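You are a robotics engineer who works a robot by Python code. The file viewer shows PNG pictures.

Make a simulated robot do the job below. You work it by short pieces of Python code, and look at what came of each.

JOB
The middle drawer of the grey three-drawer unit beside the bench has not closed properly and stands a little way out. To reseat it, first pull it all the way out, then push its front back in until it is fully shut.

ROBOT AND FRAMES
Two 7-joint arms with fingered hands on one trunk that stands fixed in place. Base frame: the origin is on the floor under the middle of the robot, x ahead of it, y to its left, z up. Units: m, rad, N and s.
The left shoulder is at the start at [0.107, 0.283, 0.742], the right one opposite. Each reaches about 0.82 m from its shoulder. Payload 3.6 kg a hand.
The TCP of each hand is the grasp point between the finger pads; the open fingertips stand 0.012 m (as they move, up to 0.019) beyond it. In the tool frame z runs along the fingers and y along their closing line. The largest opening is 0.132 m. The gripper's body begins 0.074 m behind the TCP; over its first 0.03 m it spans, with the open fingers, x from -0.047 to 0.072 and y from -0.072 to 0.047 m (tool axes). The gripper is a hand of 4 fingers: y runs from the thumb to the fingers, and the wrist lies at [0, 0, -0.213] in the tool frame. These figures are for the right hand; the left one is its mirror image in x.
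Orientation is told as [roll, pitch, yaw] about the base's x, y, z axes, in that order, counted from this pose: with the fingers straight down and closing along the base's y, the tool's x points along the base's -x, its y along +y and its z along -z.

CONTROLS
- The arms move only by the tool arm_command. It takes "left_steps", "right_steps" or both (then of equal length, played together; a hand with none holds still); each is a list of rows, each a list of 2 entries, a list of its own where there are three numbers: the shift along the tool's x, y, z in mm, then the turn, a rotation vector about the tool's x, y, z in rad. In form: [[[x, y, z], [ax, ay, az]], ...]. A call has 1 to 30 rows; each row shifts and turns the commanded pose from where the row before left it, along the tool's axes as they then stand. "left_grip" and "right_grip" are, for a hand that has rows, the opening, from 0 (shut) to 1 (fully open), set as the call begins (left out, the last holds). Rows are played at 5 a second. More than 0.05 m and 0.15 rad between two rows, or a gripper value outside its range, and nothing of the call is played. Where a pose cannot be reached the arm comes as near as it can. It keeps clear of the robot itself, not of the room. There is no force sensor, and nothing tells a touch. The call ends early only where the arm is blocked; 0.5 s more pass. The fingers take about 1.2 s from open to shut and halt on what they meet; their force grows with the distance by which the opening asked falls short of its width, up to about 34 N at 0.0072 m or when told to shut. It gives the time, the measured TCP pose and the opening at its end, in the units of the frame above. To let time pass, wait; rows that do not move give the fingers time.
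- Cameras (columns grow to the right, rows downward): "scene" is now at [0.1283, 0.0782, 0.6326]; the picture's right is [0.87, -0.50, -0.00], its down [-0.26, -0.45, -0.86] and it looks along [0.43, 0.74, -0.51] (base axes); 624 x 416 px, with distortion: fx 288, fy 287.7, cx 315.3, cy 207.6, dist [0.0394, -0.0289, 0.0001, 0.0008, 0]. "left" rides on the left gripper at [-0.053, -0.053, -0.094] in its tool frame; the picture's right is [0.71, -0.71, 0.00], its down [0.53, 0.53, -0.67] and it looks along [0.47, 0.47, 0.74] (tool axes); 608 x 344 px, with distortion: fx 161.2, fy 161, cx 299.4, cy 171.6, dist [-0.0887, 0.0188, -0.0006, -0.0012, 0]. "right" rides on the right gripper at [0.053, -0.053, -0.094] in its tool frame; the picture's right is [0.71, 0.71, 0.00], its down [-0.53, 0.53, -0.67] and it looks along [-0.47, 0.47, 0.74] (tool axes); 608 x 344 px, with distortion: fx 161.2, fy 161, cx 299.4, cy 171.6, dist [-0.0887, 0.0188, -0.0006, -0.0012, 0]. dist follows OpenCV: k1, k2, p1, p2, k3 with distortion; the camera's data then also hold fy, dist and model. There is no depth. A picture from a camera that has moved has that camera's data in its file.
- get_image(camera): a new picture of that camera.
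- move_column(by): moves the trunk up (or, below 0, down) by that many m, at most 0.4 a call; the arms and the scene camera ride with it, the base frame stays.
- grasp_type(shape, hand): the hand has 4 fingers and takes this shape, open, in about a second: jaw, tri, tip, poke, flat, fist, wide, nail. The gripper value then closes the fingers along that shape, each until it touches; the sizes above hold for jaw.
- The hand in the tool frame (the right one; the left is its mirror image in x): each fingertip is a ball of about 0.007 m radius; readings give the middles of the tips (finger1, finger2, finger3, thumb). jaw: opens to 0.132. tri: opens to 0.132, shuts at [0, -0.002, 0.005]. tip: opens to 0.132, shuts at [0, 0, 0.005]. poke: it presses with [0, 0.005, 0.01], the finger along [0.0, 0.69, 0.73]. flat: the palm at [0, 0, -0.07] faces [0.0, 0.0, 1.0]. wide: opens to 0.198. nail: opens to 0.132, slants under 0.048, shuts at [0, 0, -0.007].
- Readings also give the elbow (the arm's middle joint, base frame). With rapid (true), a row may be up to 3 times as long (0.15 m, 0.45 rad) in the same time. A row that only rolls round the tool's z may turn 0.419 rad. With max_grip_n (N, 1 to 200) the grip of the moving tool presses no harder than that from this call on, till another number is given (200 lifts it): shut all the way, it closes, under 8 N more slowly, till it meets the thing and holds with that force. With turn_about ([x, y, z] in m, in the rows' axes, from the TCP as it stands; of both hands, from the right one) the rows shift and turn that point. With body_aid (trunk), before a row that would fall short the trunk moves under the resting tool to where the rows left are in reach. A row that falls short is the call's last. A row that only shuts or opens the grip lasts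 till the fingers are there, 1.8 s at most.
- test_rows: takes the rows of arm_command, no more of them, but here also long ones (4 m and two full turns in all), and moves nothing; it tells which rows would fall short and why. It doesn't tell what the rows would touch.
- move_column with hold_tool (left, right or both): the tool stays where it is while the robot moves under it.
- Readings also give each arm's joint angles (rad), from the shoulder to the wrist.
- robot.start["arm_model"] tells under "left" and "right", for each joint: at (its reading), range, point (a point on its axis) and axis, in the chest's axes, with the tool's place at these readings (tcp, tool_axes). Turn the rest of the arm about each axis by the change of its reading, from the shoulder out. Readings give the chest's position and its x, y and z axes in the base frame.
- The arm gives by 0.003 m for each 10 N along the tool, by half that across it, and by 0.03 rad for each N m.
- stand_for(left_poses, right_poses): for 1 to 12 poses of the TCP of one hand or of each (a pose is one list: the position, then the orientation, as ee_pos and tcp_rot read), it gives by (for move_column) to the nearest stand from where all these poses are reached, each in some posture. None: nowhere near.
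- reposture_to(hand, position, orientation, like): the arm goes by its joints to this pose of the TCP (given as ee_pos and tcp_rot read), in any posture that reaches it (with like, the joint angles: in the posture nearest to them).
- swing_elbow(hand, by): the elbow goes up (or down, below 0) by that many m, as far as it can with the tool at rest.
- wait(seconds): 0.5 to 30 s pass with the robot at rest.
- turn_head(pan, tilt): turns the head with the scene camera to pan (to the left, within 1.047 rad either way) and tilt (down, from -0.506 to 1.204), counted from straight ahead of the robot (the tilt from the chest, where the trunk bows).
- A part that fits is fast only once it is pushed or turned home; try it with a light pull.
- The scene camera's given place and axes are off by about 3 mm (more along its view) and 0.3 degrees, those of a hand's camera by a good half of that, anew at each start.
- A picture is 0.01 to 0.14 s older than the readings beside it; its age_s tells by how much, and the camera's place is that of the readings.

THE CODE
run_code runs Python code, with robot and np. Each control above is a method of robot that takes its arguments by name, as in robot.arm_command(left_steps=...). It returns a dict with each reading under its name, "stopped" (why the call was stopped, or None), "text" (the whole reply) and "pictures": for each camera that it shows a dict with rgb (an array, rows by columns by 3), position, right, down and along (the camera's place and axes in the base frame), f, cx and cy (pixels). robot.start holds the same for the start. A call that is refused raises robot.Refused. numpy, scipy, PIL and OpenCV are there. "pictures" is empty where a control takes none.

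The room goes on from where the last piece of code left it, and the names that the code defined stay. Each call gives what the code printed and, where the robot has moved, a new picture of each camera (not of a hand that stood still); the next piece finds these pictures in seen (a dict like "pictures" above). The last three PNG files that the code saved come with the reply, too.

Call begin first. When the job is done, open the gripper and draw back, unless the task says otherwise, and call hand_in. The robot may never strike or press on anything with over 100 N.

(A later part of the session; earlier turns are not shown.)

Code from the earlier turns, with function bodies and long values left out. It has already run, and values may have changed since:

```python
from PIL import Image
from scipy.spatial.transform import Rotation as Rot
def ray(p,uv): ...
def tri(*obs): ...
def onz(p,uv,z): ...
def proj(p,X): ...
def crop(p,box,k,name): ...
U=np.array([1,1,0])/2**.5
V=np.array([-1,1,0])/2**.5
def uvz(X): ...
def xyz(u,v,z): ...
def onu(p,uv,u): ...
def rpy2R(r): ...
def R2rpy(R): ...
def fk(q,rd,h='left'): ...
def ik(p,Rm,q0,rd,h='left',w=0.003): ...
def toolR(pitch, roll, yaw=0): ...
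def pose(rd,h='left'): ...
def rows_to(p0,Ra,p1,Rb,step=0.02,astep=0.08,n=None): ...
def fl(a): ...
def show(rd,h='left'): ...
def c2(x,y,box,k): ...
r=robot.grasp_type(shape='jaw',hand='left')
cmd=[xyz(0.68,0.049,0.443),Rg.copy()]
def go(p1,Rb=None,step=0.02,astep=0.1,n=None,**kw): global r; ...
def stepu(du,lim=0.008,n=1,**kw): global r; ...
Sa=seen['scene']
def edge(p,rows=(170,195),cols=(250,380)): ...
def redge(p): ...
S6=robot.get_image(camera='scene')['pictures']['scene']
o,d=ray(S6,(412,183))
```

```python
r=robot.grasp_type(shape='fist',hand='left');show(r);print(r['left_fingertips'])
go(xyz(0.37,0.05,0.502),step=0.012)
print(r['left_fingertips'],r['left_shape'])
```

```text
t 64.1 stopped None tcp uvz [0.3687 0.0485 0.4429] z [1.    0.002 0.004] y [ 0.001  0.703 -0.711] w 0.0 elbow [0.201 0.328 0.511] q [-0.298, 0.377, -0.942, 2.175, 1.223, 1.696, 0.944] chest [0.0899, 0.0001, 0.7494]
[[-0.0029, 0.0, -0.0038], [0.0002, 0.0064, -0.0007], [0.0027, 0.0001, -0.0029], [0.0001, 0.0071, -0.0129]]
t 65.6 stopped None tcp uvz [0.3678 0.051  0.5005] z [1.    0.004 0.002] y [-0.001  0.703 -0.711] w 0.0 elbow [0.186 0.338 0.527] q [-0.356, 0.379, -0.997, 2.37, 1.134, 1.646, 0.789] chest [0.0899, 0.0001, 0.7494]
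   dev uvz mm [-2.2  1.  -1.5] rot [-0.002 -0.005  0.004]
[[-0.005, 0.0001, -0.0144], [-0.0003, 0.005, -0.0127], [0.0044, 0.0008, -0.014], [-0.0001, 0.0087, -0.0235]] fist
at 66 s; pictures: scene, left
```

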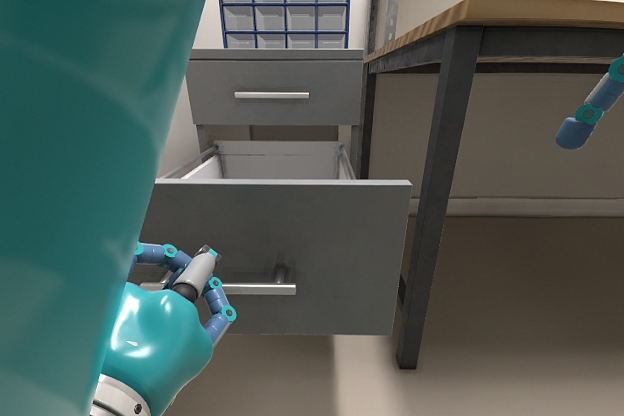

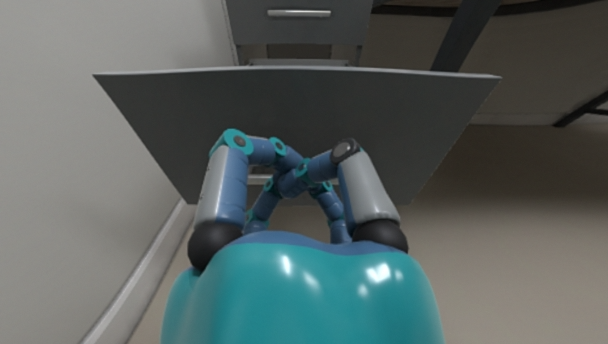

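```python
def push(du,n=1,lim=0.006):
    global r
    p1=cmd[0]+du*U
    r=robot.arm_command(left_steps=rows_to(cmd[0],cmd[1],p1,cmd[1],n=n))
    cmd[0]=p1
    p,Rm=pose(r);d=uvz(p-p1);ft=np.array(r['left_fingertips']);el=uvz(r['left_elbow'])
    print('t %.1f cmd u %.4f u %.4f dev'%(r['t'],p1@U,p@U),(d*1000).round(1),'rot',Rot.from_matrix(Rm@cmd[1].T).as_rotvec().round(3),'tips z',(ft[:,2]*1000).round(1),'el',el.round(3),r['stopped'])
    return not(r['stopped'] or abs(d[0])>lim or np.abs(d[1:]).max()>0.008 or el[1]>0.39)
ok=push(0.055,n=6)
for i in range(10):
    if not ok: break
    ok=push(0.012,n=2)
```

```text
t 67.3 cmd u 0.4250 u 0.4229 dev [-2.1 -1.   1.3] rot [-0.001 -0.006  0.002] tips z [-14.2 -14.2 -14.5 -24.5] el [0.221 0.337 0.519] None
t 68.2 cmd u 0.4370 u 0.4354 dev [-1.6  0.4  0.3] rot [-0.001 -0.006  0.002] tips z [-14.2 -14.2 -14.5 -24.5] el [0.233 0.34  0.518] None
t 69.1 cmd u 0.4490 u 0.4478 dev [-1.2 -1.3 -0.3] rot [-0.001 -0.006  0.002] tips z [-14.2 -14.2 -14.5 -24.5] el [0.239 0.338 0.518] None
t 70.0 cmd u 0.4610 u 0.4574 dev [-3.6  1.  -0.1] rot [-0.003 -0.006  0.002] tips z [-14.2 -14.2 -14.5 -24.5] el [0.244 0.338 0.513] None
t 70.9 cmd u 0.4730 u 0.4709 dev [-2.1  0.1 -0.9] rot [-0.002 -0.005  0.003] tips z [-16.1 -14.2 -14.5 -25.4] el [0.254 0.337 0.515] None
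t 71.8 cmd u 0.4850 u 0.4810 dev [-4.  -0.8 -0.3] rot [-0.002 -0.006  0.003] tips z [-16.1 -14.2 -15.8 -25.4] el [0.261 0.339 0.513] None
t 72.7 cmd u 0.4970 u 0.4930 dev [-4.  -0.6 -0.4] rot [-0.003 -0.004  0.004] tips z [-16.1 -14.2 -15.8 -25.4] el [0.27  0.339 0.514] None
t 73.6 cmd u 0.5090 u 0.5061 dev [-2.9 -0.1  0.5] rot [-0.005 -0.006  0.004] tips z [-16.1 -15.  -15.8 -25.4] el [0.275 0.336 0.51 ] None
t 74.5 cmd u 0.5210 u 0.5176 dev [-3.4  1.2 -0.7] rot [-0.005 -0.006  0.004] tips z [-16.1 -15.  -15.8 -27.7] el [0.282 0.34  0.513] None
t 75.4 cmd u 0.5330 u 0.5303 dev [-2.7  2.2 -0.5] rot [-0.006 -0.006  0.004] tips z [-16.1 -15.  -15.8 -27.7] el [0.294 0.34  0.514] None
t 76.3 cmd u 0.5450 u 0.5414 dev [-3.6  0.6  1.1] rot [-0.002 -0.004  0.004] tips z [-16.1 -15.  -15.8 -27.7] el [0.303 0.339 0.516] None
at 76 s; pictures: scene, left
```

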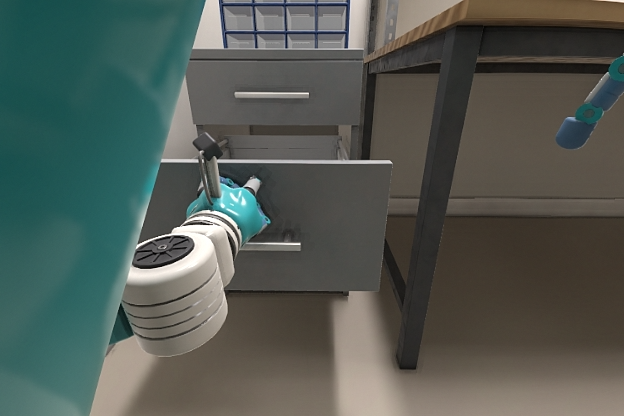

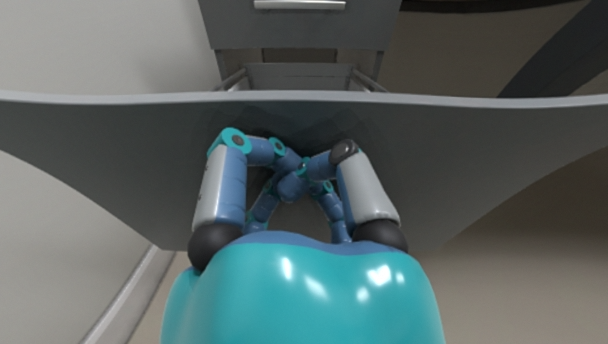

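```python
for i in range(17):
    if not push(0.015,n=2,lim=0.007): break
```

```text
t 77.2 cmd u 0.5600 u 0.5580 dev [-2.  -0.6  0. ] rot [-0.002 -0.004  0.002] tips z [-16.1 -15.  -15.8 -26.3] el [0.313 0.34  0.514] None
t 78.1 cmd u 0.5750 u 0.5733 dev [-1.7 -0.1  1.1] rot [-0.004 -0.006  0.003] tips z [-16.1 -15.  -15.8 -27.7] el [0.319 0.338 0.518] None
t 79.0 cmd u 0.5900 u 0.5870 dev [-3.   1.4  0.1] rot [-0.003 -0.006  0.003] tips z [-16.1 -15.  -15.8 -27.1] el [0.33  0.335 0.517] None
t 79.9 cmd u 0.6050 u 0.6028 dev [-2.2  1.1 -0.1] rot [-0.002 -0.007  0.002] tips z [-16.1 -15.  -15.8 -27.1] el [0.341 0.336 0.519] None
t 80.8 cmd u 0.6200 u 0.6182 dev [-1.8  0.8 -0.9] rot [-0.003 -0.005  0.003] tips z [-16.1 -15.  -15.8 -27.1] el [0.348 0.331 0.52 ] None
t 81.7 cmd u 0.6350 u 0.6321 dev [-2.9  0.7  0.9] rot [-0.004 -0.004  0.003] tips z [-16.9 -15.  -15.8 -27.1] el [0.356 0.33  0.522] None
t 82.6 cmd u 0.6500 u 0.6456 dev [-4.4  1.1  0.4] rot [-0.001 -0.005  0.003] tips z [-16.9 -15.  -16.8 -27.1] el [0.363 0.332 0.528] None
t 83.6 cmd u 0.6650 u 0.6604 dev [-4.6 -0.3  0.8] rot [-0.001 -0.005  0.003] tips z [-19.6 -18.6 -18.5 -29.6] el [0.377 0.33  0.522] None
t 84.5 cmd u 0.6800 u 0.6770 dev [-3.   0.8  2.7] rot [-0.003 -0.007  0.001] tips z [-23.1 -21.4 -23.5 -35. ] el [0.381 0.325 0.529] None
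t 85.4 cmd u 0.6950 u 0.6919 dev [-3.1  1.5  1.7] rot [-0.002 -0.005  0.004] tips z [-29.  -24.6 -27.5 -41.8] el [0.39  0.325 0.528] None
t 86.3 cmd u 0.7100 u 0.7068 dev [-3.2  0.3 -0.6] rot [-0.002 -0.005  0.004] tips z [-32.6 -28.2 -32.2 -47. ] el [0.399 0.322 0.534] None
t 87.2 cmd u 0.7250 u 0.7218 dev [-3.2  1.3  0.5] rot [-0.002 -0.005  0.004] tips z [-33.1 -28.2 -32.2 -47.9] el [0.404 0.32  0.531] None
t 88.1 cmd u 0.7400 u 0.7372 dev [-2.8  0.7  2.9] rot [-0.003 -0.006  0.005] tips z [-33.1 -29.6 -32.2 -48.4] el [0.414 0.317 0.534] None
t 89.0 cmd u 0.7550 u 0.7530 dev [-2.   2.3  3.1] rot [-0.004 -0.006  0.002] tips z [-33.1 -27.4 -32.2 -47.9] el [0.419 0.313 0.537] None
t 89.9 cmd u 0.7700 u 0.7661 dev [-3.9  0.2  1. ] rot [-0.002 -0.005  0.004] tips z [-33.1 -27.4 -32.2 -47.5] el [0.43  0.309 0.539] None
t 90.8 cmd u 0.7850 u 0.7804 dev [-4.6  1.   0.7] rot [-0.004 -0.005  0.005] tips z [-33.1 -28.7 -32.2 -48. ] el [0.436 0.305 0.543] None
t 91.7 cmd u 0.8000 u 0.7963 dev [-3.7  1.5  1.2] rot [-0.003 -0.007  0.003] tips z [-33.1 -28.5 -32.2 -47.5] el [0.445 0.301 0.544] None
at 92 s; pictures: scene, left
```

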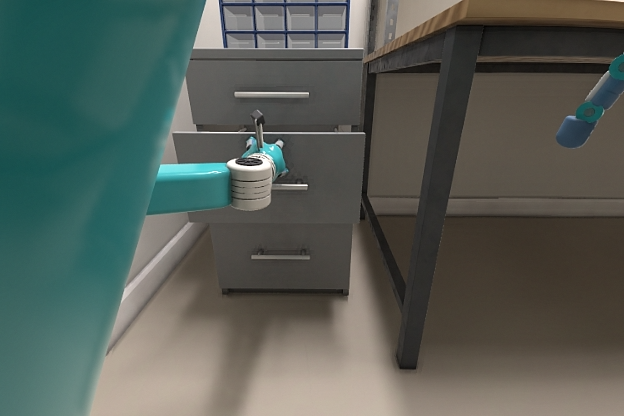

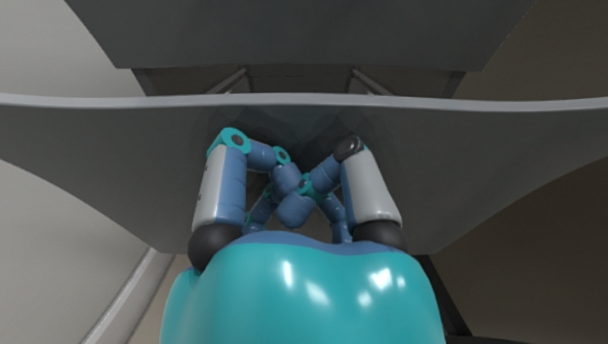

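```python
ok=True
for i in range(8):
    ok=push(0.01,n=2,lim=0.007)
    if not ok: break
```

```text
t 92.6 cmd u 0.8100 u 0.8070 dev [-3.   2.6  1.6] rot [-0.002 -0.004  0.005] tips z [-33.1 -28.4 -32.2 -47.8] el [0.448 0.301 0.543] None
t 93.5 cmd u 0.8200 u 0.8184 dev [-1.6  0.5  2. ] rot [-0.002 -0.004  0.005] tips z [-33.1 -28.4 -32.8 -48.4] el [0.452 0.295 0.544] None
t 94.4 cmd u 0.8300 u 0.8265 dev [-3.5 -0.3  1.3] rot [-0.002 -0.004  0.005] tips z [-33.1 -28.4 -32.8 -48.4] el [0.459 0.292 0.543] None
t 95.3 cmd u 0.8400 u 0.8367 dev [-3.3  0.1  2.6] rot [-0.002 -0.004  0.005] tips z [-34.2 -28.4 -32.8 -49.4] el [0.462 0.287 0.546] None
t 96.2 cmd u 0.8500 u 0.8464 dev [-3.6  0.5  2.7] rot [-0.002 -0.005  0.003] tips z [-32.5 -28.4 -32.8 -48.2] el [0.47  0.285 0.551] None
t 97.1 cmd u 0.8600 u 0.8567 dev [-3.3  0.1  1.4] rot [-0.002 -0.005  0.003] tips z [-32.6 -28.4 -32.8 -48.2] el [0.472 0.281 0.551] None
t 98.0 cmd u 0.8700 u 0.8674 dev [-2.6  0.4  2.6] rot [-0.002 -0.005  0.005] tips z [-34.1 -28.4 -32.8 -48.3] el [0.476 0.274 0.552] None
t 98.9 cmd u 0.8800 u 0.8770 dev [-3.   1.3  1. ] rot [-0.002 -0.005  0.003] tips z [-34.1 -28.4 -32.8 -48.3] el [0.481 0.271 0.552] None
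at 99 s; pictures: scene, left
```

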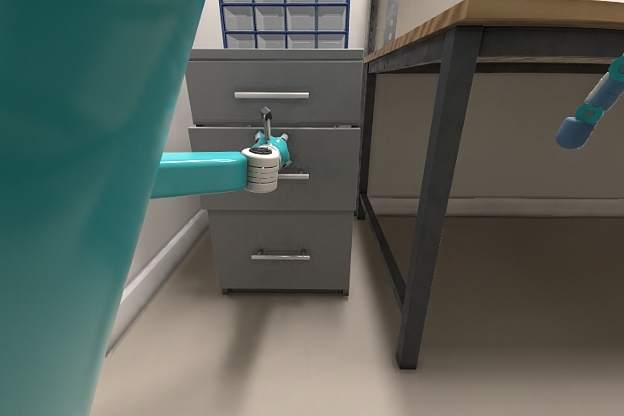

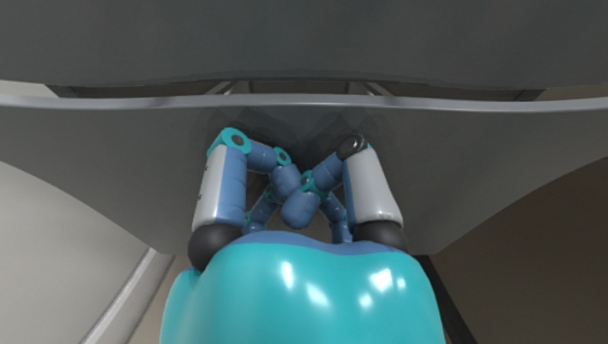

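```python
for i in range(16):
    if not push(0.003,n=1,lim=0.007): break
```

```text
t 99.6 cmd u 0.8830 u 0.8804 dev [-2.6  1.1  2.9] rot [-0.003 -0.006  0.   ] tips z [-34.1 -28.4 -32.8 -47.7] el [0.482 0.269 0.556] None
t 100.3 cmd u 0.8860 u 0.8820 dev [-4.   1.3  1.4] rot [-0.003 -0.006  0.   ] tips z [-34.1 -28.4 -32.8 -47. ] el [0.483 0.266 0.552] None
t 101.0 cmd u 0.8890 u 0.8840 dev [-5.   1.8  2.9] rot [-0.003 -0.006  0.   ] tips z [-34.1 -29.9 -34.4 -48.5] el [0.484 0.266 0.55 ] None
t 101.7 cmd u 0.8920 u 0.8884 dev [-3.6  1.1  0.9] rot [-0.003 -0.006  0.   ] tips z [-34.1 -29.9 -34.4 -48.7] el [0.486 0.266 0.554] None
t 102.4 cmd u 0.8950 u 0.8931 dev [-1.9  1.3  2.3] rot [-0.004 -0.006  0.004] tips z [-34.9 -29.9 -34.4 -48.7] el [0.488 0.263 0.554] None
t 103.1 cmd u 0.8980 u 0.8946 dev [-3.4  2.   3.1] rot [-0.004 -0.007  0.003] tips z [-34.9 -29.9 -34.4 -47.8] el [0.488 0.263 0.553] None
t 103.8 cmd u 0.9010 u 0.8992 dev [-1.8  0.3  3.5] rot [-0.001 -0.005  0.001] tips z [-34.9 -29.9 -34.4 -48.1] el [0.49  0.26  0.551] None
t 104.7 cmd u 0.9040 u 0.9023 dev [-1.7  1.4  3.2] rot [-0.001 -0.005  0.001] tips z [-35.2 -29.5 -34.4 -48.8] el [0.49  0.261 0.55 ] None
t 105.4 cmd u 0.9070 u 0.9054 dev [-1.6  0.8  2.2] rot [-0.001 -0.005  0.001] tips z [-35.2 -30.3 -34.4 -48.1] el [0.491 0.258 0.553] None
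t 106.1 cmd u 0.9100 u 0.9065 dev [-3.5  0.1  1.3] rot [-0.001 -0.005  0.001] tips z [-35.2 -29.  -34.4 -48.5] el [0.494 0.253 0.555] None
t 106.9 cmd u 0.9130 u 0.9110 dev [-2.   2.   1.6] rot [-0.002 -0.004  0.002] tips z [-35.9 -30.3 -34.9 -47.3] el [0.495 0.252 0.553] None
t 107.6 cmd u 0.9160 u 0.9125 dev [-3.5  2.5  1.1] rot [-0.003 -0.005  0.003] tips z [-36.8 -31.7 -38.8 -48.4] el [0.497 0.25  0.554] None
t 108.3 cmd u 0.9190 u 0.9175 dev [-1.5  1.6  3.4] rot [-0.002 -0.005  0.005] tips z [-57.1 -50.  -57.  -49.8] el [0.499 0.253 0.555] None
t 109.0 cmd u 0.9220 u 0.9206 dev [-1.4  1.4  2.3] rot [ 0.    -0.005  0.003] tips z [-58.6 -52.2 -58.  -46.4] el [0.499 0.245 0.557] None
t 109.7 cmd u 0.9250 u 0.9212 dev [-3.8  1.3  2.2] rot [-0.002 -0.008  0.001] tips z [-57.9 -52.2 -58.  -46.4] el [0.499 0.245 0.557] None
t 110.4 cmd u 0.9280 u 0.9228 dev [-5.2 -1.   1.3] rot [-0.001 -0.008 -0.001] tips z [-57.9 -52.2 -58.  -46.4] el [0.498 0.243 0.555] None
at 110 s; pictures: scene, left
```

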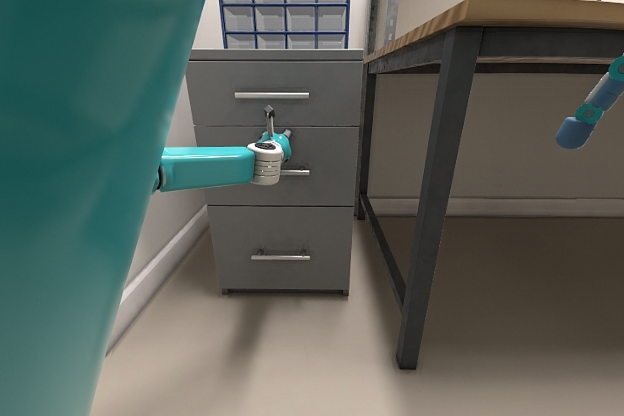

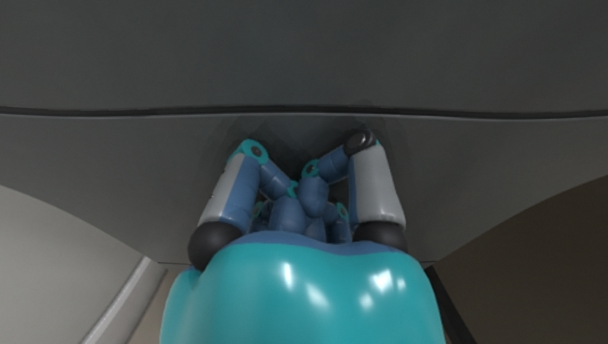

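```python
Sa=seen['scene']
for i in range(2):
    if not push(0.0025,n=1,lim=0.0085): break
Sb=robot.get_image(camera='scene')['pictures']['scene']
a=Sa['rgb'][40:300,170:380];b=Sb['rgb'][40:300,170:380]
Image.fromarray(np.hstack([a,b])).resize((420*3,260*3),Image.BICUBIC).save('c.png')
```

```text
t 111.1 cmd u 0.9305 u 0.9230 dev [-7.5 -1.1  1.4] rot [ 0.001 -0.011 -0.006] tips z [-57.9 -52.2 -58.  -46.4] el [0.498 0.243 0.555] None
t 111.8 cmd u 0.9330 u 0.9231 dev [-9.9 -1.3  1.5] rot [ 0.001 -0.011 -0.008] tips z [-57.9 -52.8 -58.  -46.4] el [0.498 0.243 0.555] None
at 112 s; pictures: scene, c.png
```

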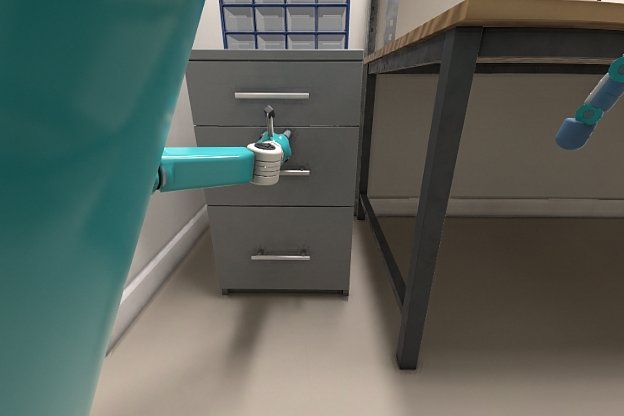

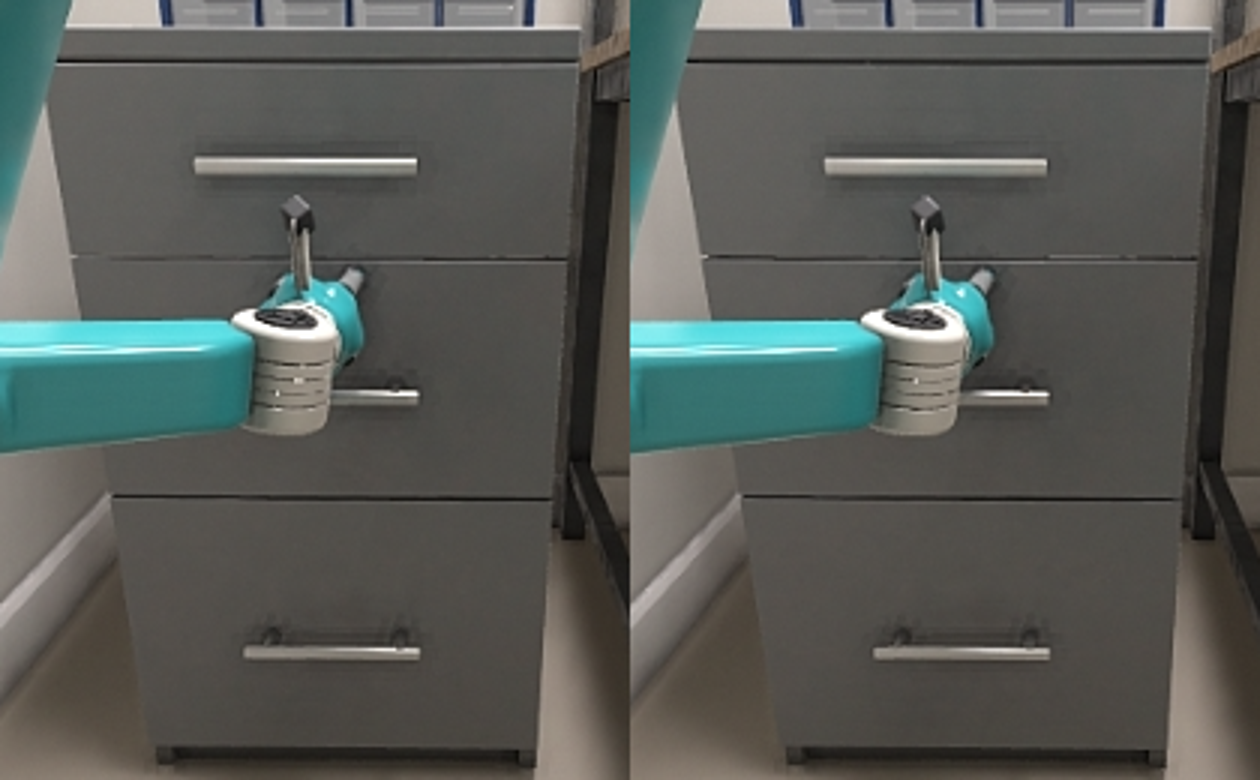

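```python
go(xyz(0.85,0.05,0.504),step=0.008)
go(xyz(0.68,0.05,0.504),step=0.02)
r=robot.grasp_type(shape='jaw',hand='left')
go(cmd[0],n=1,left_grip=1.0)
r=robot.wait(seconds=3);show(r)
S7=robot.get_image(camera='scene')['pictures']['scene']
L7=robot.get_image(camera='left')['pictures']['left']
crop(S7,(170,30,390,310),4,'c.png')
crop(L7,(0,0,608,344),2,'c2.png')
```

```text
t 114.5 stopped None tcp uvz [0.8468 0.0517 0.505 ] z [1.    0.001 0.004] y [ 0.002  0.703 -0.711] w 0.0 elbow [0.468 0.286 0.548] q [0.276, 0.946, -0.017, 1.754, 2.416, 1.028, 0.888] chest [0.0909, 0.0002, 0.7493]
   dev uvz mm [-3.2  1.7  1. ] rot [-0.001 -0.007  0.001]
t 116.8 stopped None tcp uvz [0.6785 0.0508 0.5047] z [1.    0.002 0.003] y [ 0.001  0.703 -0.712] w 0.0 elbow [0.384 0.328 0.528] q [0.003, 0.806, -0.145, 2.258, 2.189, 1.353, 0.794] chest [0.0916, 0.0009, 0.7466]
   dev uvz mm [-1.5  0.8  0.7] rot [-0.002 -0.007  0.002]
t 118.7 stopped None tcp uvz [0.679  0.0509 0.5049] z [1.    0.004 0.003] y [-0.001  0.704 -0.71 ] w 0.1037 elbow [0.387 0.327 0.533] q [0.005, 0.806, -0.145, 2.257, 2.189, 1.353, 0.796] chest [0.0916, 0.0009, 0.7466]
   dev uvz mm [-1.   0.9  0.9] rot [-0.001 -0.005  0.004]
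t 122.0 stopped None tcp uvz [0.679  0.0509 0.5049] z [1.    0.004 0.003] y [-0.001  0.704 -0.71 ] w 0.1037 elbow [0.387 0.327 0.533] q [0.005, 0.806, -0.145, 2.257, 2.189, 1.353, 0.796] chest [0.0916, 0.0009, 0.7466]
at 123 s; pictures: scene, left, c.png, c2.png
```

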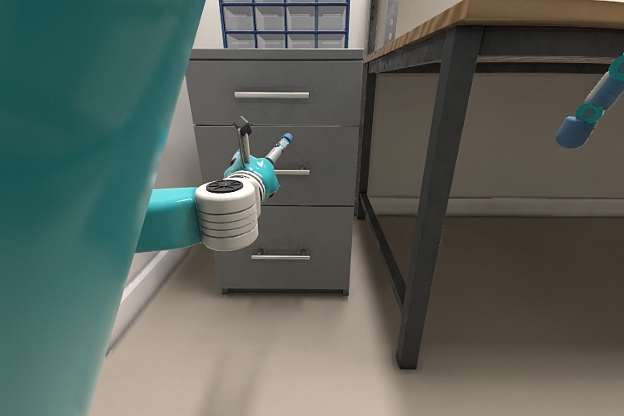

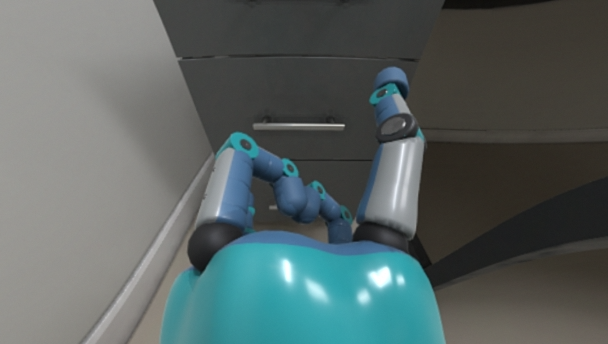

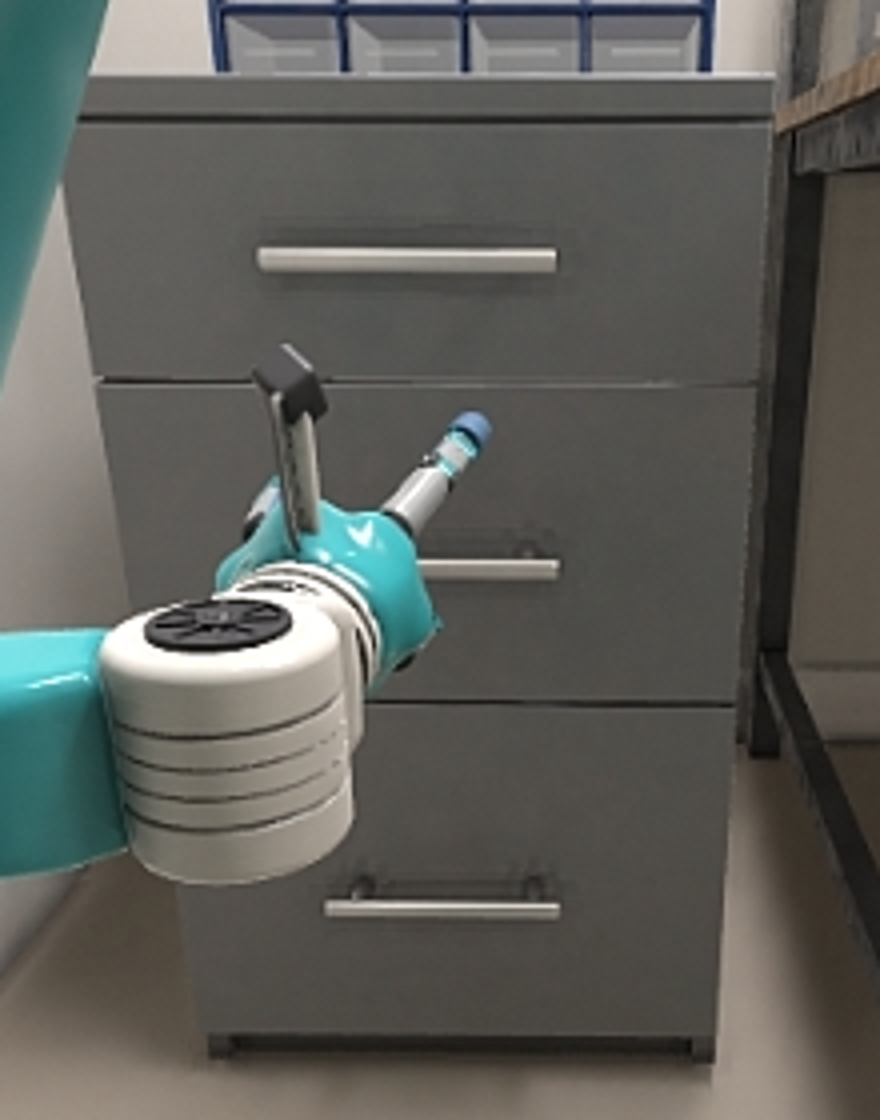

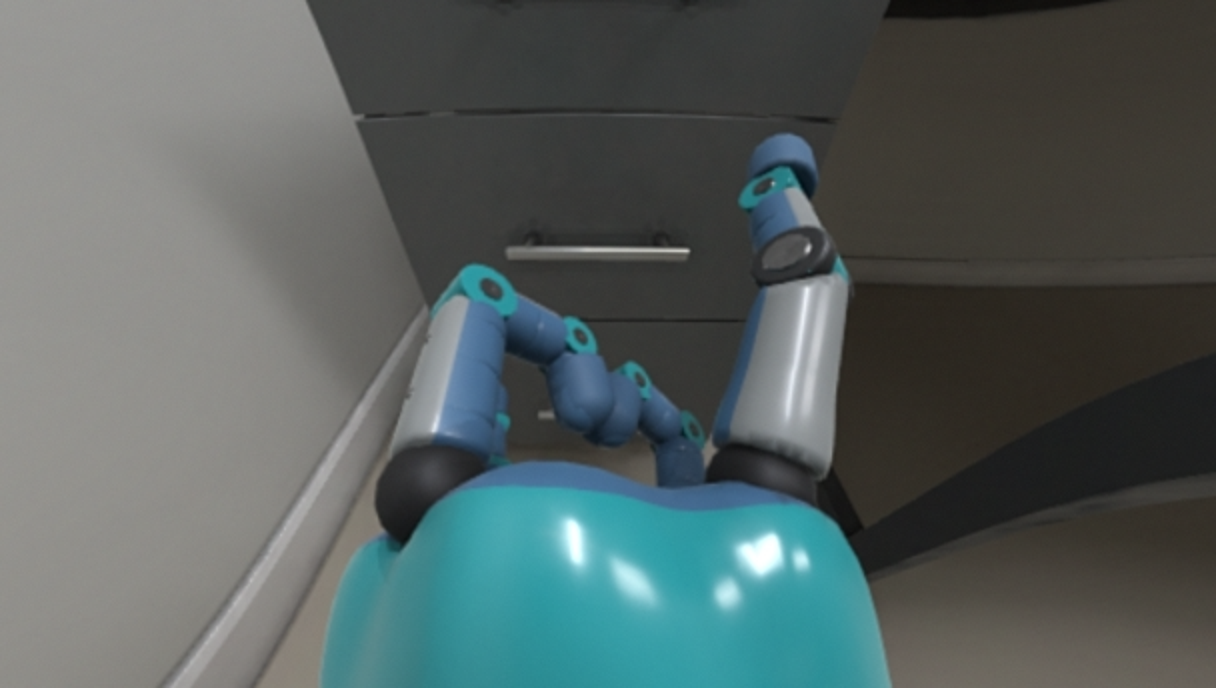

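```python
print(r['left_fingertips'])
go(cmd[0],n=1,left_grip=1.0,max_grip_n=200);print(r['left_fingertips'])
r=robot.grasp_type(shape='wide',hand='left');print(r['left_fingertips'])
r=robot.wait(seconds=1.5);print(r['left_fingertips'])
```

```text
[[-0.0063, 0.0, -0.043], [0.0001, 0.0727, 0.0057], [0.0049, -0.0003, -0.0436], [0.0007, -0.0723, 0.0061]]
t 125.8 stopped None tcp uvz [0.679  0.0509 0.5048] z [1.    0.004 0.003] y [-0.001  0.704 -0.71 ] w 0.1037 elbow [0.387 0.327 0.533] q [0.005, 0.806, -0.145, 2.257, 2.189, 1.353, 0.796] chest [0.0916, 0.0009, 0.7466]
   dev uvz mm [-1.   0.9  0.8] rot [-0.001 -0.005  0.004]
[[-0.0063, 0.0, -0.043], [0.0001, 0.0727, 0.0057], [0.0049, -0.0003, -0.0436], [0.0007, -0.0723, 0.0061]]
[[-0.0063, 0.0, -0.043], [-0.0002, 0.1038, -0.0172], [0.0049, -0.0003, -0.0436], [-0.0006, -0.1044, -0.0174]]
[[-0.0063, 0.0, -0.043], [-0.0003, 0.1037, -0.0182], [0.0049, -0.0003, -0.0436], [0.0, -0.1048, -0.0183]]
at 129 s; pictures: scene, left
```

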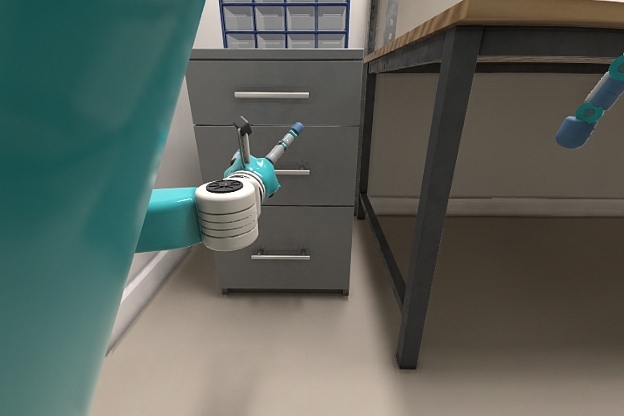

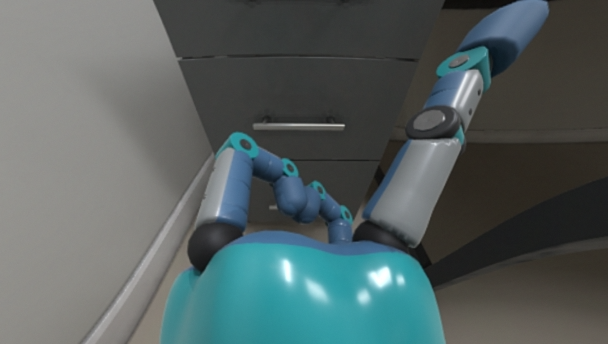

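```python
r=robot.grasp_type(shape='poke',hand='left');print(r['left_fingertips'])
r=robot.wait(seconds=1.0);print(r['left_fingertips'])
r=robot.grasp_type(shape='jaw',hand='left');print(r['left_fingertips'])
r=robot.wait(seconds=1.0);print(r['left_fingertips'],r['left_grip_width'])
```

```text
[[-0.006, -0.0002, -0.0467], [-0.0001, 0.0188, -0.0259], [0.0059, -0.0006, -0.0466], [-0.0001, 0.0013, 0.0067]]
[[-0.006, -0.0002, -0.0467], [-0.0003, 0.0204, -0.0267], [0.0059, -0.0006, -0.0466], [0.0012, -0.0009, 0.0054]]
[[-0.0052, 0.0002, -0.0432], [0.0, 0.0712, 0.0063], [0.0061, -0.0003, -0.0422], [-0.0003, -0.0712, 0.0059]]
[[-0.0052, 0.0002, -0.0432], [-0.0006, 0.0727, 0.0053], [0.0061, -0.0003, -0.0422], [-0.0001, -0.0733, 0.005]] 0.0969
at 136 s; pictures: scene, left
```

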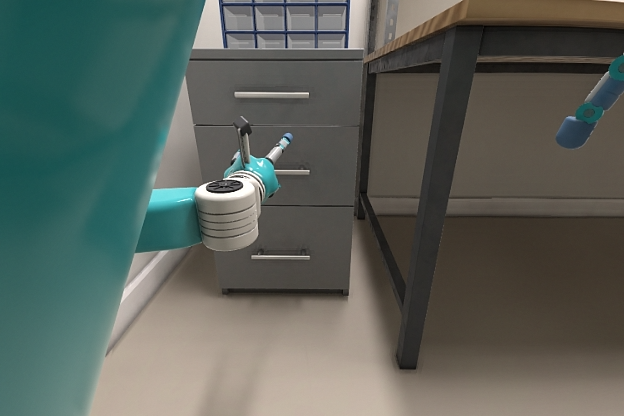

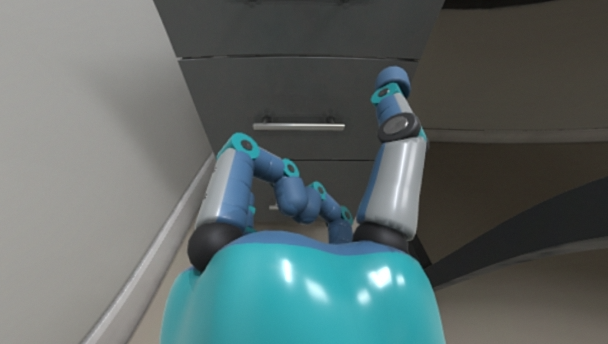

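```python
def free(r):
    ft=np.array(r['left_fingertips']);return ft[0,2]>-0.025 and ft[2,2]>-0.025 and abs(ft[0,0]-ft[2,0])>0.03
for sh in ['tri','flat','tip','nail']:
    r=robot.grasp_type(shape=sh,hand='left');r=robot.wait(seconds=1.0);print(sh,r['left_fingertips'])
    if free(r): break
    if sh in('tri','tip','nail'):
        r=robot.arm_command(left_steps=[[[0,0,0],[0,0,0]]],left_grip=0.3,max_grip_n=10);print('  0.3',r['left_fingertips'])
        r=robot.arm_command(left_steps=[[[0,0,0],[0,0,0]]],left_grip=1.0);print('  1.0',r['left_fingertips'])
        if free(r): break
```

```text
tri [[-0.0052, 0.0002, -0.0432], [-0.0006, 0.0727, 0.0053], [0.0061, -0.0003, -0.0422], [-0.0001, -0.0733, 0.005]]
  0.3 [[-0.0052, 0.0002, -0.0432], [-0.0004, 0.0106, -0.0007], [0.0061, -0.0003, -0.0422], [0.0001, -0.05, 0.0066]]
  1.0 [[-0.0052, 0.0002, -0.0432], [-0.0003, 0.0719, 0.0056], [0.0061, -0.0003, -0.0422], [0.0003, -0.0726, 0.0046]]
flat [[-0.0052, 0.0002, -0.0432], [0.0004, 0.0244, 0.0144], [0.0061, -0.0003, -0.0422], [0.0, 0.0174, -0.0018]]
tip [[-0.0052, 0.0002, -0.0432], [0.0008, 0.073, 0.0068], [0.0061, -0.0003, -0.0422], [0.0006, -0.0734, 0.0047]]
  0.3 [[-0.0071, 0.0002, -0.0431], [0.0003, 0.0098, -0.0006], [0.0034, 0.0, -0.0436], [-0.0001, -0.0502, 0.0071]]
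  1.0 [[-0.0071, 0.0002, -0.0431], [0.0, 0.0729, 0.0053], [0.0034, 0.0, -0.0436], [-0.0008, -0.0724, 0.0047]]
nail [[-0.0071, 0.0002, -0.0431], [0.0, 0.0729, 0.0053], [0.0034, 0.0, -0.0436], [-0.0008, -0.0724, 0.0047]]
  0.3 [[-0.0071, 0.0002, -0.0431], [-0.0002, 0.0255, -0.0071], [0.0034, 0.0, -0.0436], [0.0001, -0.0273, -0.0078]]
  1.0 [[-0.0071, 0.0002, -0.0431], [-0.0002, 0.0738, 0.006], [0.0034, 0.0, -0.0436], [0.0001, -0.0729, 0.005]]
at 169 s; pictures: scene, left
```

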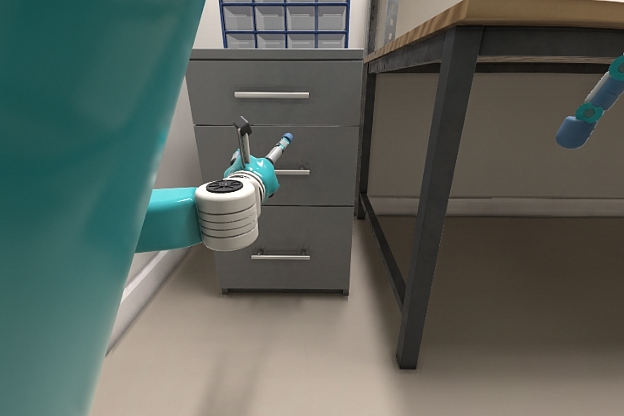

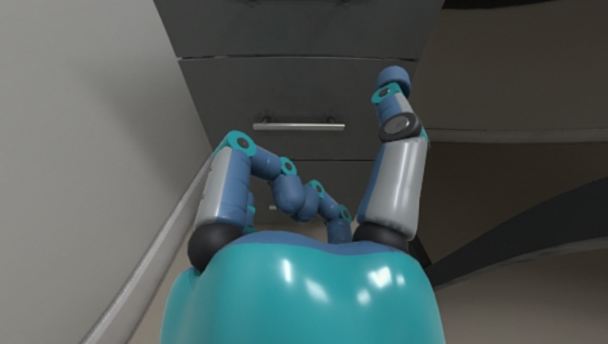

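```python
Zr=[[[0,0,0],[0,0,0]]]
def gt(sh,w=1.0):
    global r
    r=robot.grasp_type(shape=sh,hand='left')
    if w: r=robot.wait(seconds=w)
    print(sh,r['left_fingertips']);return free(r)
def gr(g,**kw):
    global r
    r=robot.arm_command(left_steps=Zr,left_grip=g,**kw);print(' grip',g,r['left_fingertips']);return free(r)
gr(1.0,max_grip_n=200)
gt('poke',2.0)
crop(robot.get_image(camera='left')['pictures']['left'],(120,40,480,280),3,'c.png')
done=gt('wide') or gr(0.4) or gr(1.0) or gt('jaw') or gr(0.0,max_grip_n=15) or gr(1.0,max_grip_n=200) or gt('fist')
if not done:
    crop(robot.get_image(camera='left')['pictures']['left'],(120,40,480,280),3,'c2.png')
    done=gt('wide')
print(done)
```

```text
grip 1.0 [[-0.0071, 0.0002, -0.0431], [-0.0002, 0.0738, 0.006], [0.0034, 0.0, -0.0436], [0.0001, -0.0729, 0.005]]
poke [[-0.0068, -0.0001, -0.0472], [0.0006, 0.0187, -0.0272], [0.0064, 0.0001, -0.047], [0.0002, 0.0004, 0.0057]]
wide [[-0.0062, 0.0001, -0.0428], [-0.0004, 0.1043, -0.0172], [0.0063, 0.0002, -0.0432], [0.0006, -0.1052, -0.019]]
 grip 0.4 [[-0.0062, 0.0001, -0.0428], [0.0005, 0.0498, 0.0061], [0.0063, 0.0002, -0.0432], [0.0007, -0.0492, 0.0061]]
 grip 1.0 [[-0.0062, 0.0001, -0.0428], [0.0, 0.1031, -0.0173], [0.0063, 0.0002, -0.0432], [-0.0002, -0.1046, -0.019]]
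jaw [[-0.0086, 0.0003, -0.0418], [0.0006, 0.0737, 0.0052], [0.003, -0.0001, -0.0429], [-0.0003, -0.0733, 0.0056]]
 grip 0.0 [[-0.0086, 0.0003, -0.0418], [-0.0001, 0.0018, 0.0055], [0.003, -0.0001, -0.0429], [0.0001, -0.0646, 0.0054]]
 grip 1.0 [[-0.0086, 0.0003, -0.0418], [0.0, 0.0716, 0.0057], [0.003, -0.0001, -0.0429], [0.0001, -0.0733, 0.0051]]
fist [[-0.0053, -0.0003, -0.0604], [-0.0002, -0.0161, -0.0494], [0.0056, -0.0006, -0.06], [0.0003, -0.0032, -0.0026]]
wide [[-0.0068, -0.0003, -0.0433], [-0.0006, 0.1041, -0.0171], [0.0056, -0.0005, -0.0432], [-0.0007, -0.1039, -0.0181]]
False
at 205 s; pictures: scene, left, c.png, c2.png
```

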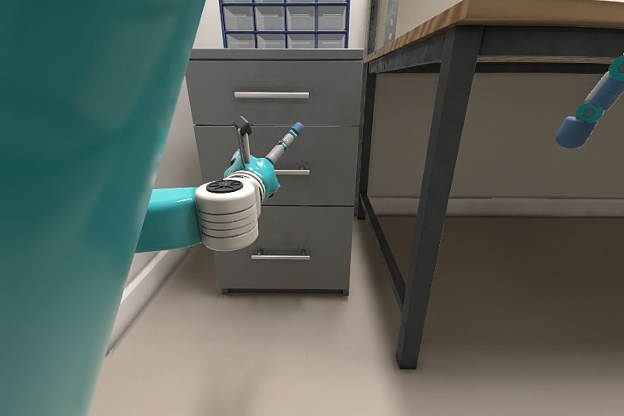

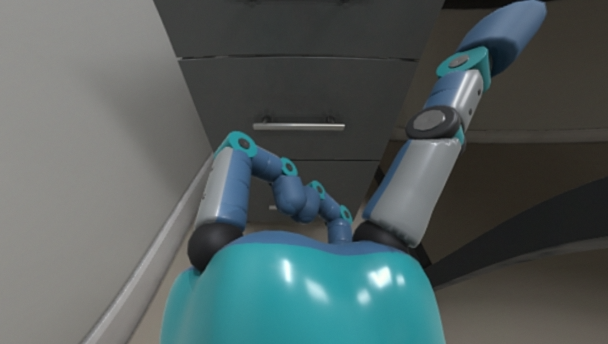

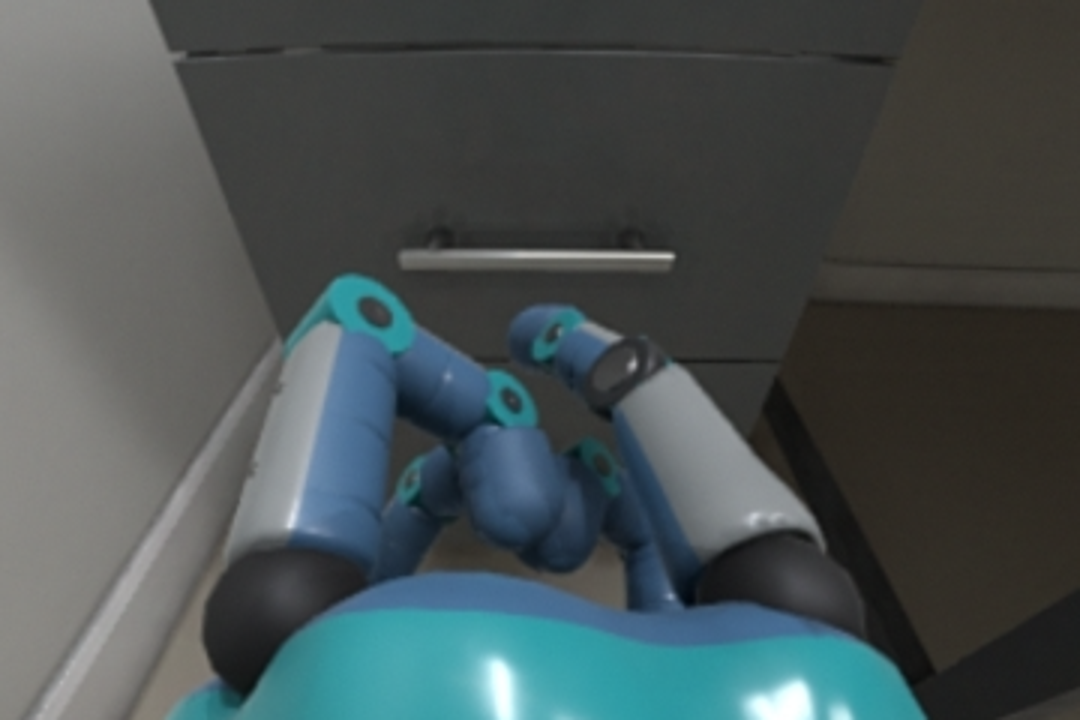

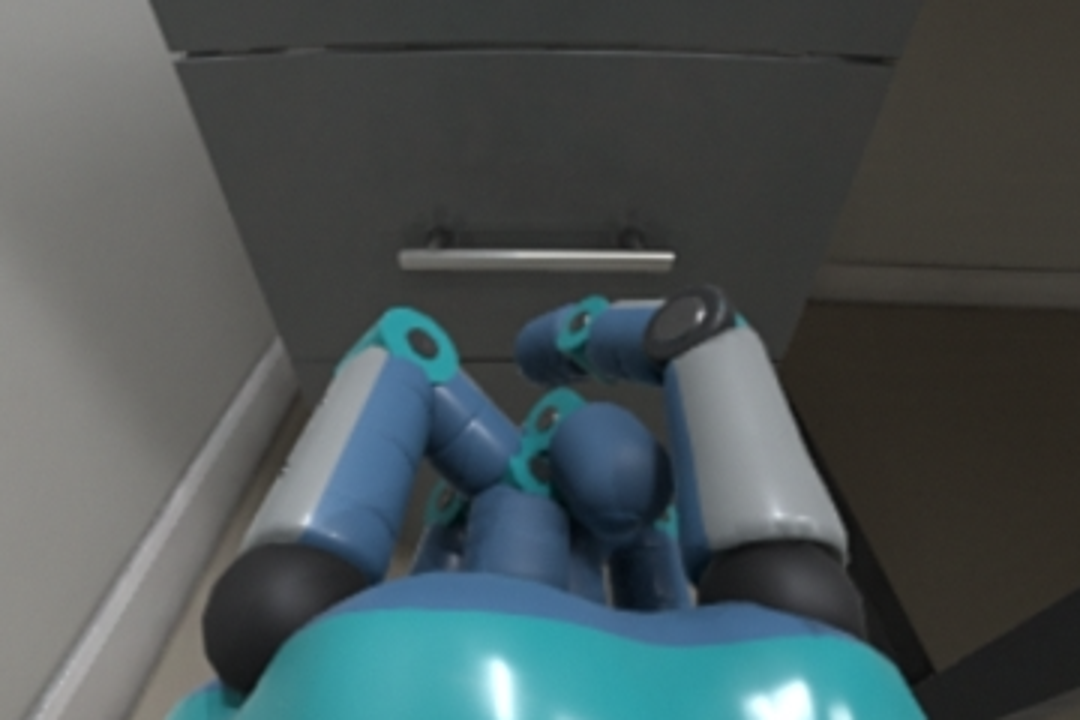

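```python
done=False
for sh in ['tri','flat','poke']:
    gt(sh,0); gr(0.0,max_grip_n=10); gr(1.0,max_grip_n=200)
    if gt('tip',0.5): done=True;break
gt('jaw',1.0);gr(1.0);show(r);print(done)
S8=robot.get_image(camera='scene')['pictures']['scene']
L8=robot.get_image(camera='left')['pictures']['left']
crop(S8,(170,30,390,310),4,'c.png')
# right ends of the three handles, placed on their known side position
for n,uv in [('top',(308.6,94.8)),('mid',(309.3,171.9)),('bottom',(309.7,257.2))]:
    print(n,uvz(onu(S8,uv,0.858)))
X,e=tri((S8,(309.3,171.9)),(L8,(344.3,126.5)));print('mid handle R',uvz(X),e)
print('mid handle from hand camera',uvz(onz(L8,(299,126.3),0.443)))
```

```text
tri [[-0.0068, -0.0003, -0.0433], [-0.0002, 0.075, 0.0054], [0.0056, -0.0005, -0.0432], [-0.0001, -0.0726, 0.0057]]
 grip 0.0 [[-0.0068, -0.0003, -0.0433], [0.0, 0.0031, 0.0066], [0.0056, -0.0005, -0.0432], [0.0004, -0.0643, 0.0058]]
 grip 1.0 [[-0.0068, -0.0003, -0.0433], [-0.0002, 0.073, 0.0047], [0.0056, -0.0005, -0.0432], [-0.0007, -0.0726, 0.0054]]
tip [[-0.0068, -0.0003, -0.0433], [-0.0002, 0.073, 0.0047], [0.0056, -0.0005, -0.0432], [-0.0007, -0.0726, 0.0054]]
flat [[-0.0066, -0.0002, -0.0427], [0.0008, 0.0259, 0.0141], [0.0056, -0.0005, -0.0432], [0.0, 0.0183, -0.0032]]
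 grip 0.0 [[-0.0066, -0.0002, -0.0427], [0.0003, 0.0214, 0.0124], [0.0068, 0.0, -0.0423], [-0.0002, 0.0155, -0.0009]]
 grip 1.0 [[-0.0066, -0.0002, -0.0427], [0.0003, 0.0214, 0.0124], [0.0068, 0.0, -0.0423], [-0.0002, 0.0155, -0.0009]]
tip [[-0.0066, -0.0002, -0.0427], [-0.0006, 0.0721, 0.0053], [0.0068, 0.0, -0.0423], [-0.0007, -0.0726, 0.0057]]
poke [[-0.0061, -0.0009, -0.0471], [0.0001, 0.016, -0.0249], [0.0055, 0.0002, -0.0467], [0.0002, 0.002, 0.0046]]
 grip 0.0 [[-0.0061, -0.0009, -0.0471], [0.0001, 0.0196, -0.0275], [0.0055, 0.0002, -0.0467], [-0.0006, -0.0002, 0.0059]]
 grip 1.0 [[-0.0061, -0.0009, -0.0471], [0.0001, 0.0196, -0.0275], [0.0055, 0.0002, -0.0467], [-0.0006, -0.0002, 0.0059]]
tip [[-0.0065, 0.0, -0.0412], [0.0002, 0.0731, 0.0054], [0.0064, 0.0003, -0.0422], [-0.0006, -0.0717, 0.0048]]
jaw [[-0.0077, -0.0004, -0.0425], [0.0002, 0.0731, 0.0054], [0.0041, -0.0002, -0.0432], [-0.0006, -0.0717, 0.0048]]
 grip 1.0 [[-0.0077, -0.0004, -0.0425], [0.0002, 0.0731, 0.0054], [0.0041, -0.0002, -0.0432], [-0.0006, -0.0717, 0.0048]]
t 242.6 stopped None tcp uvz [0.679  0.0509 0.5048] z [1.    0.004 0.003] y [-0.001  0.704 -0.71 ] w 0.0966 elbow [0.387 0.327 0.533] q [0.005, 0.806, -0.145, 2.257, 2.189, 1.353, 0.796] chest [0.0916, 0.0009, 0.7466]
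False
top [ 0.858  -0.0338  0.6248]
mid [ 0.858  -0.0338  0.444 ]
bottom [ 0.858  -0.0327  0.1909]
mid handle R [ 0.8642 -0.0341  0.4433] [0.0011849773989907632, 0.0011849773989909926]
mid handle from hand camera [0.8657 0.0509 0.443 ]
at 244 s; pictures: scene, left, c.png
```

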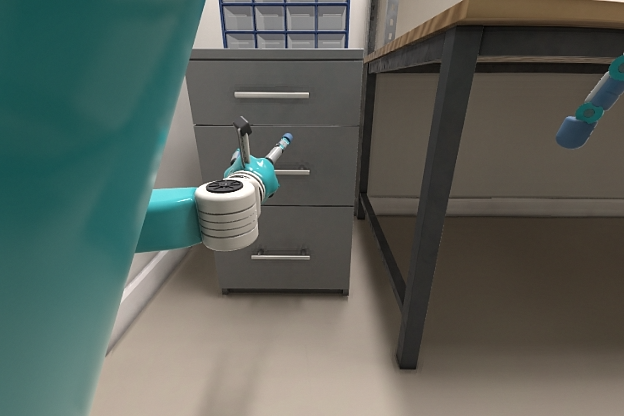

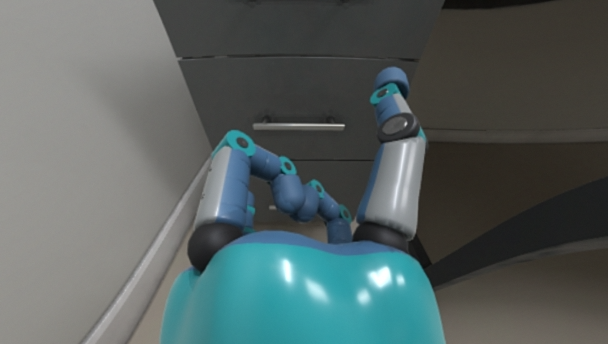

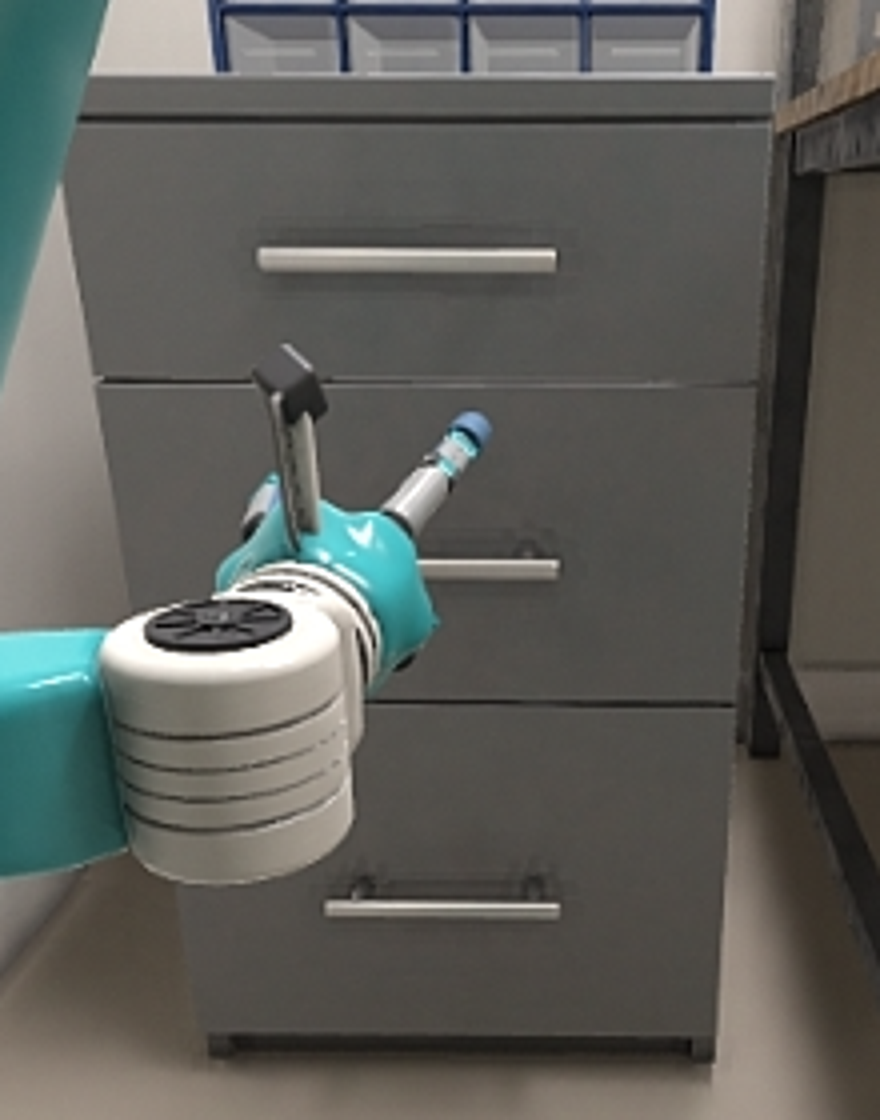

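Request:
hand_in()

```text
Handed in.
```

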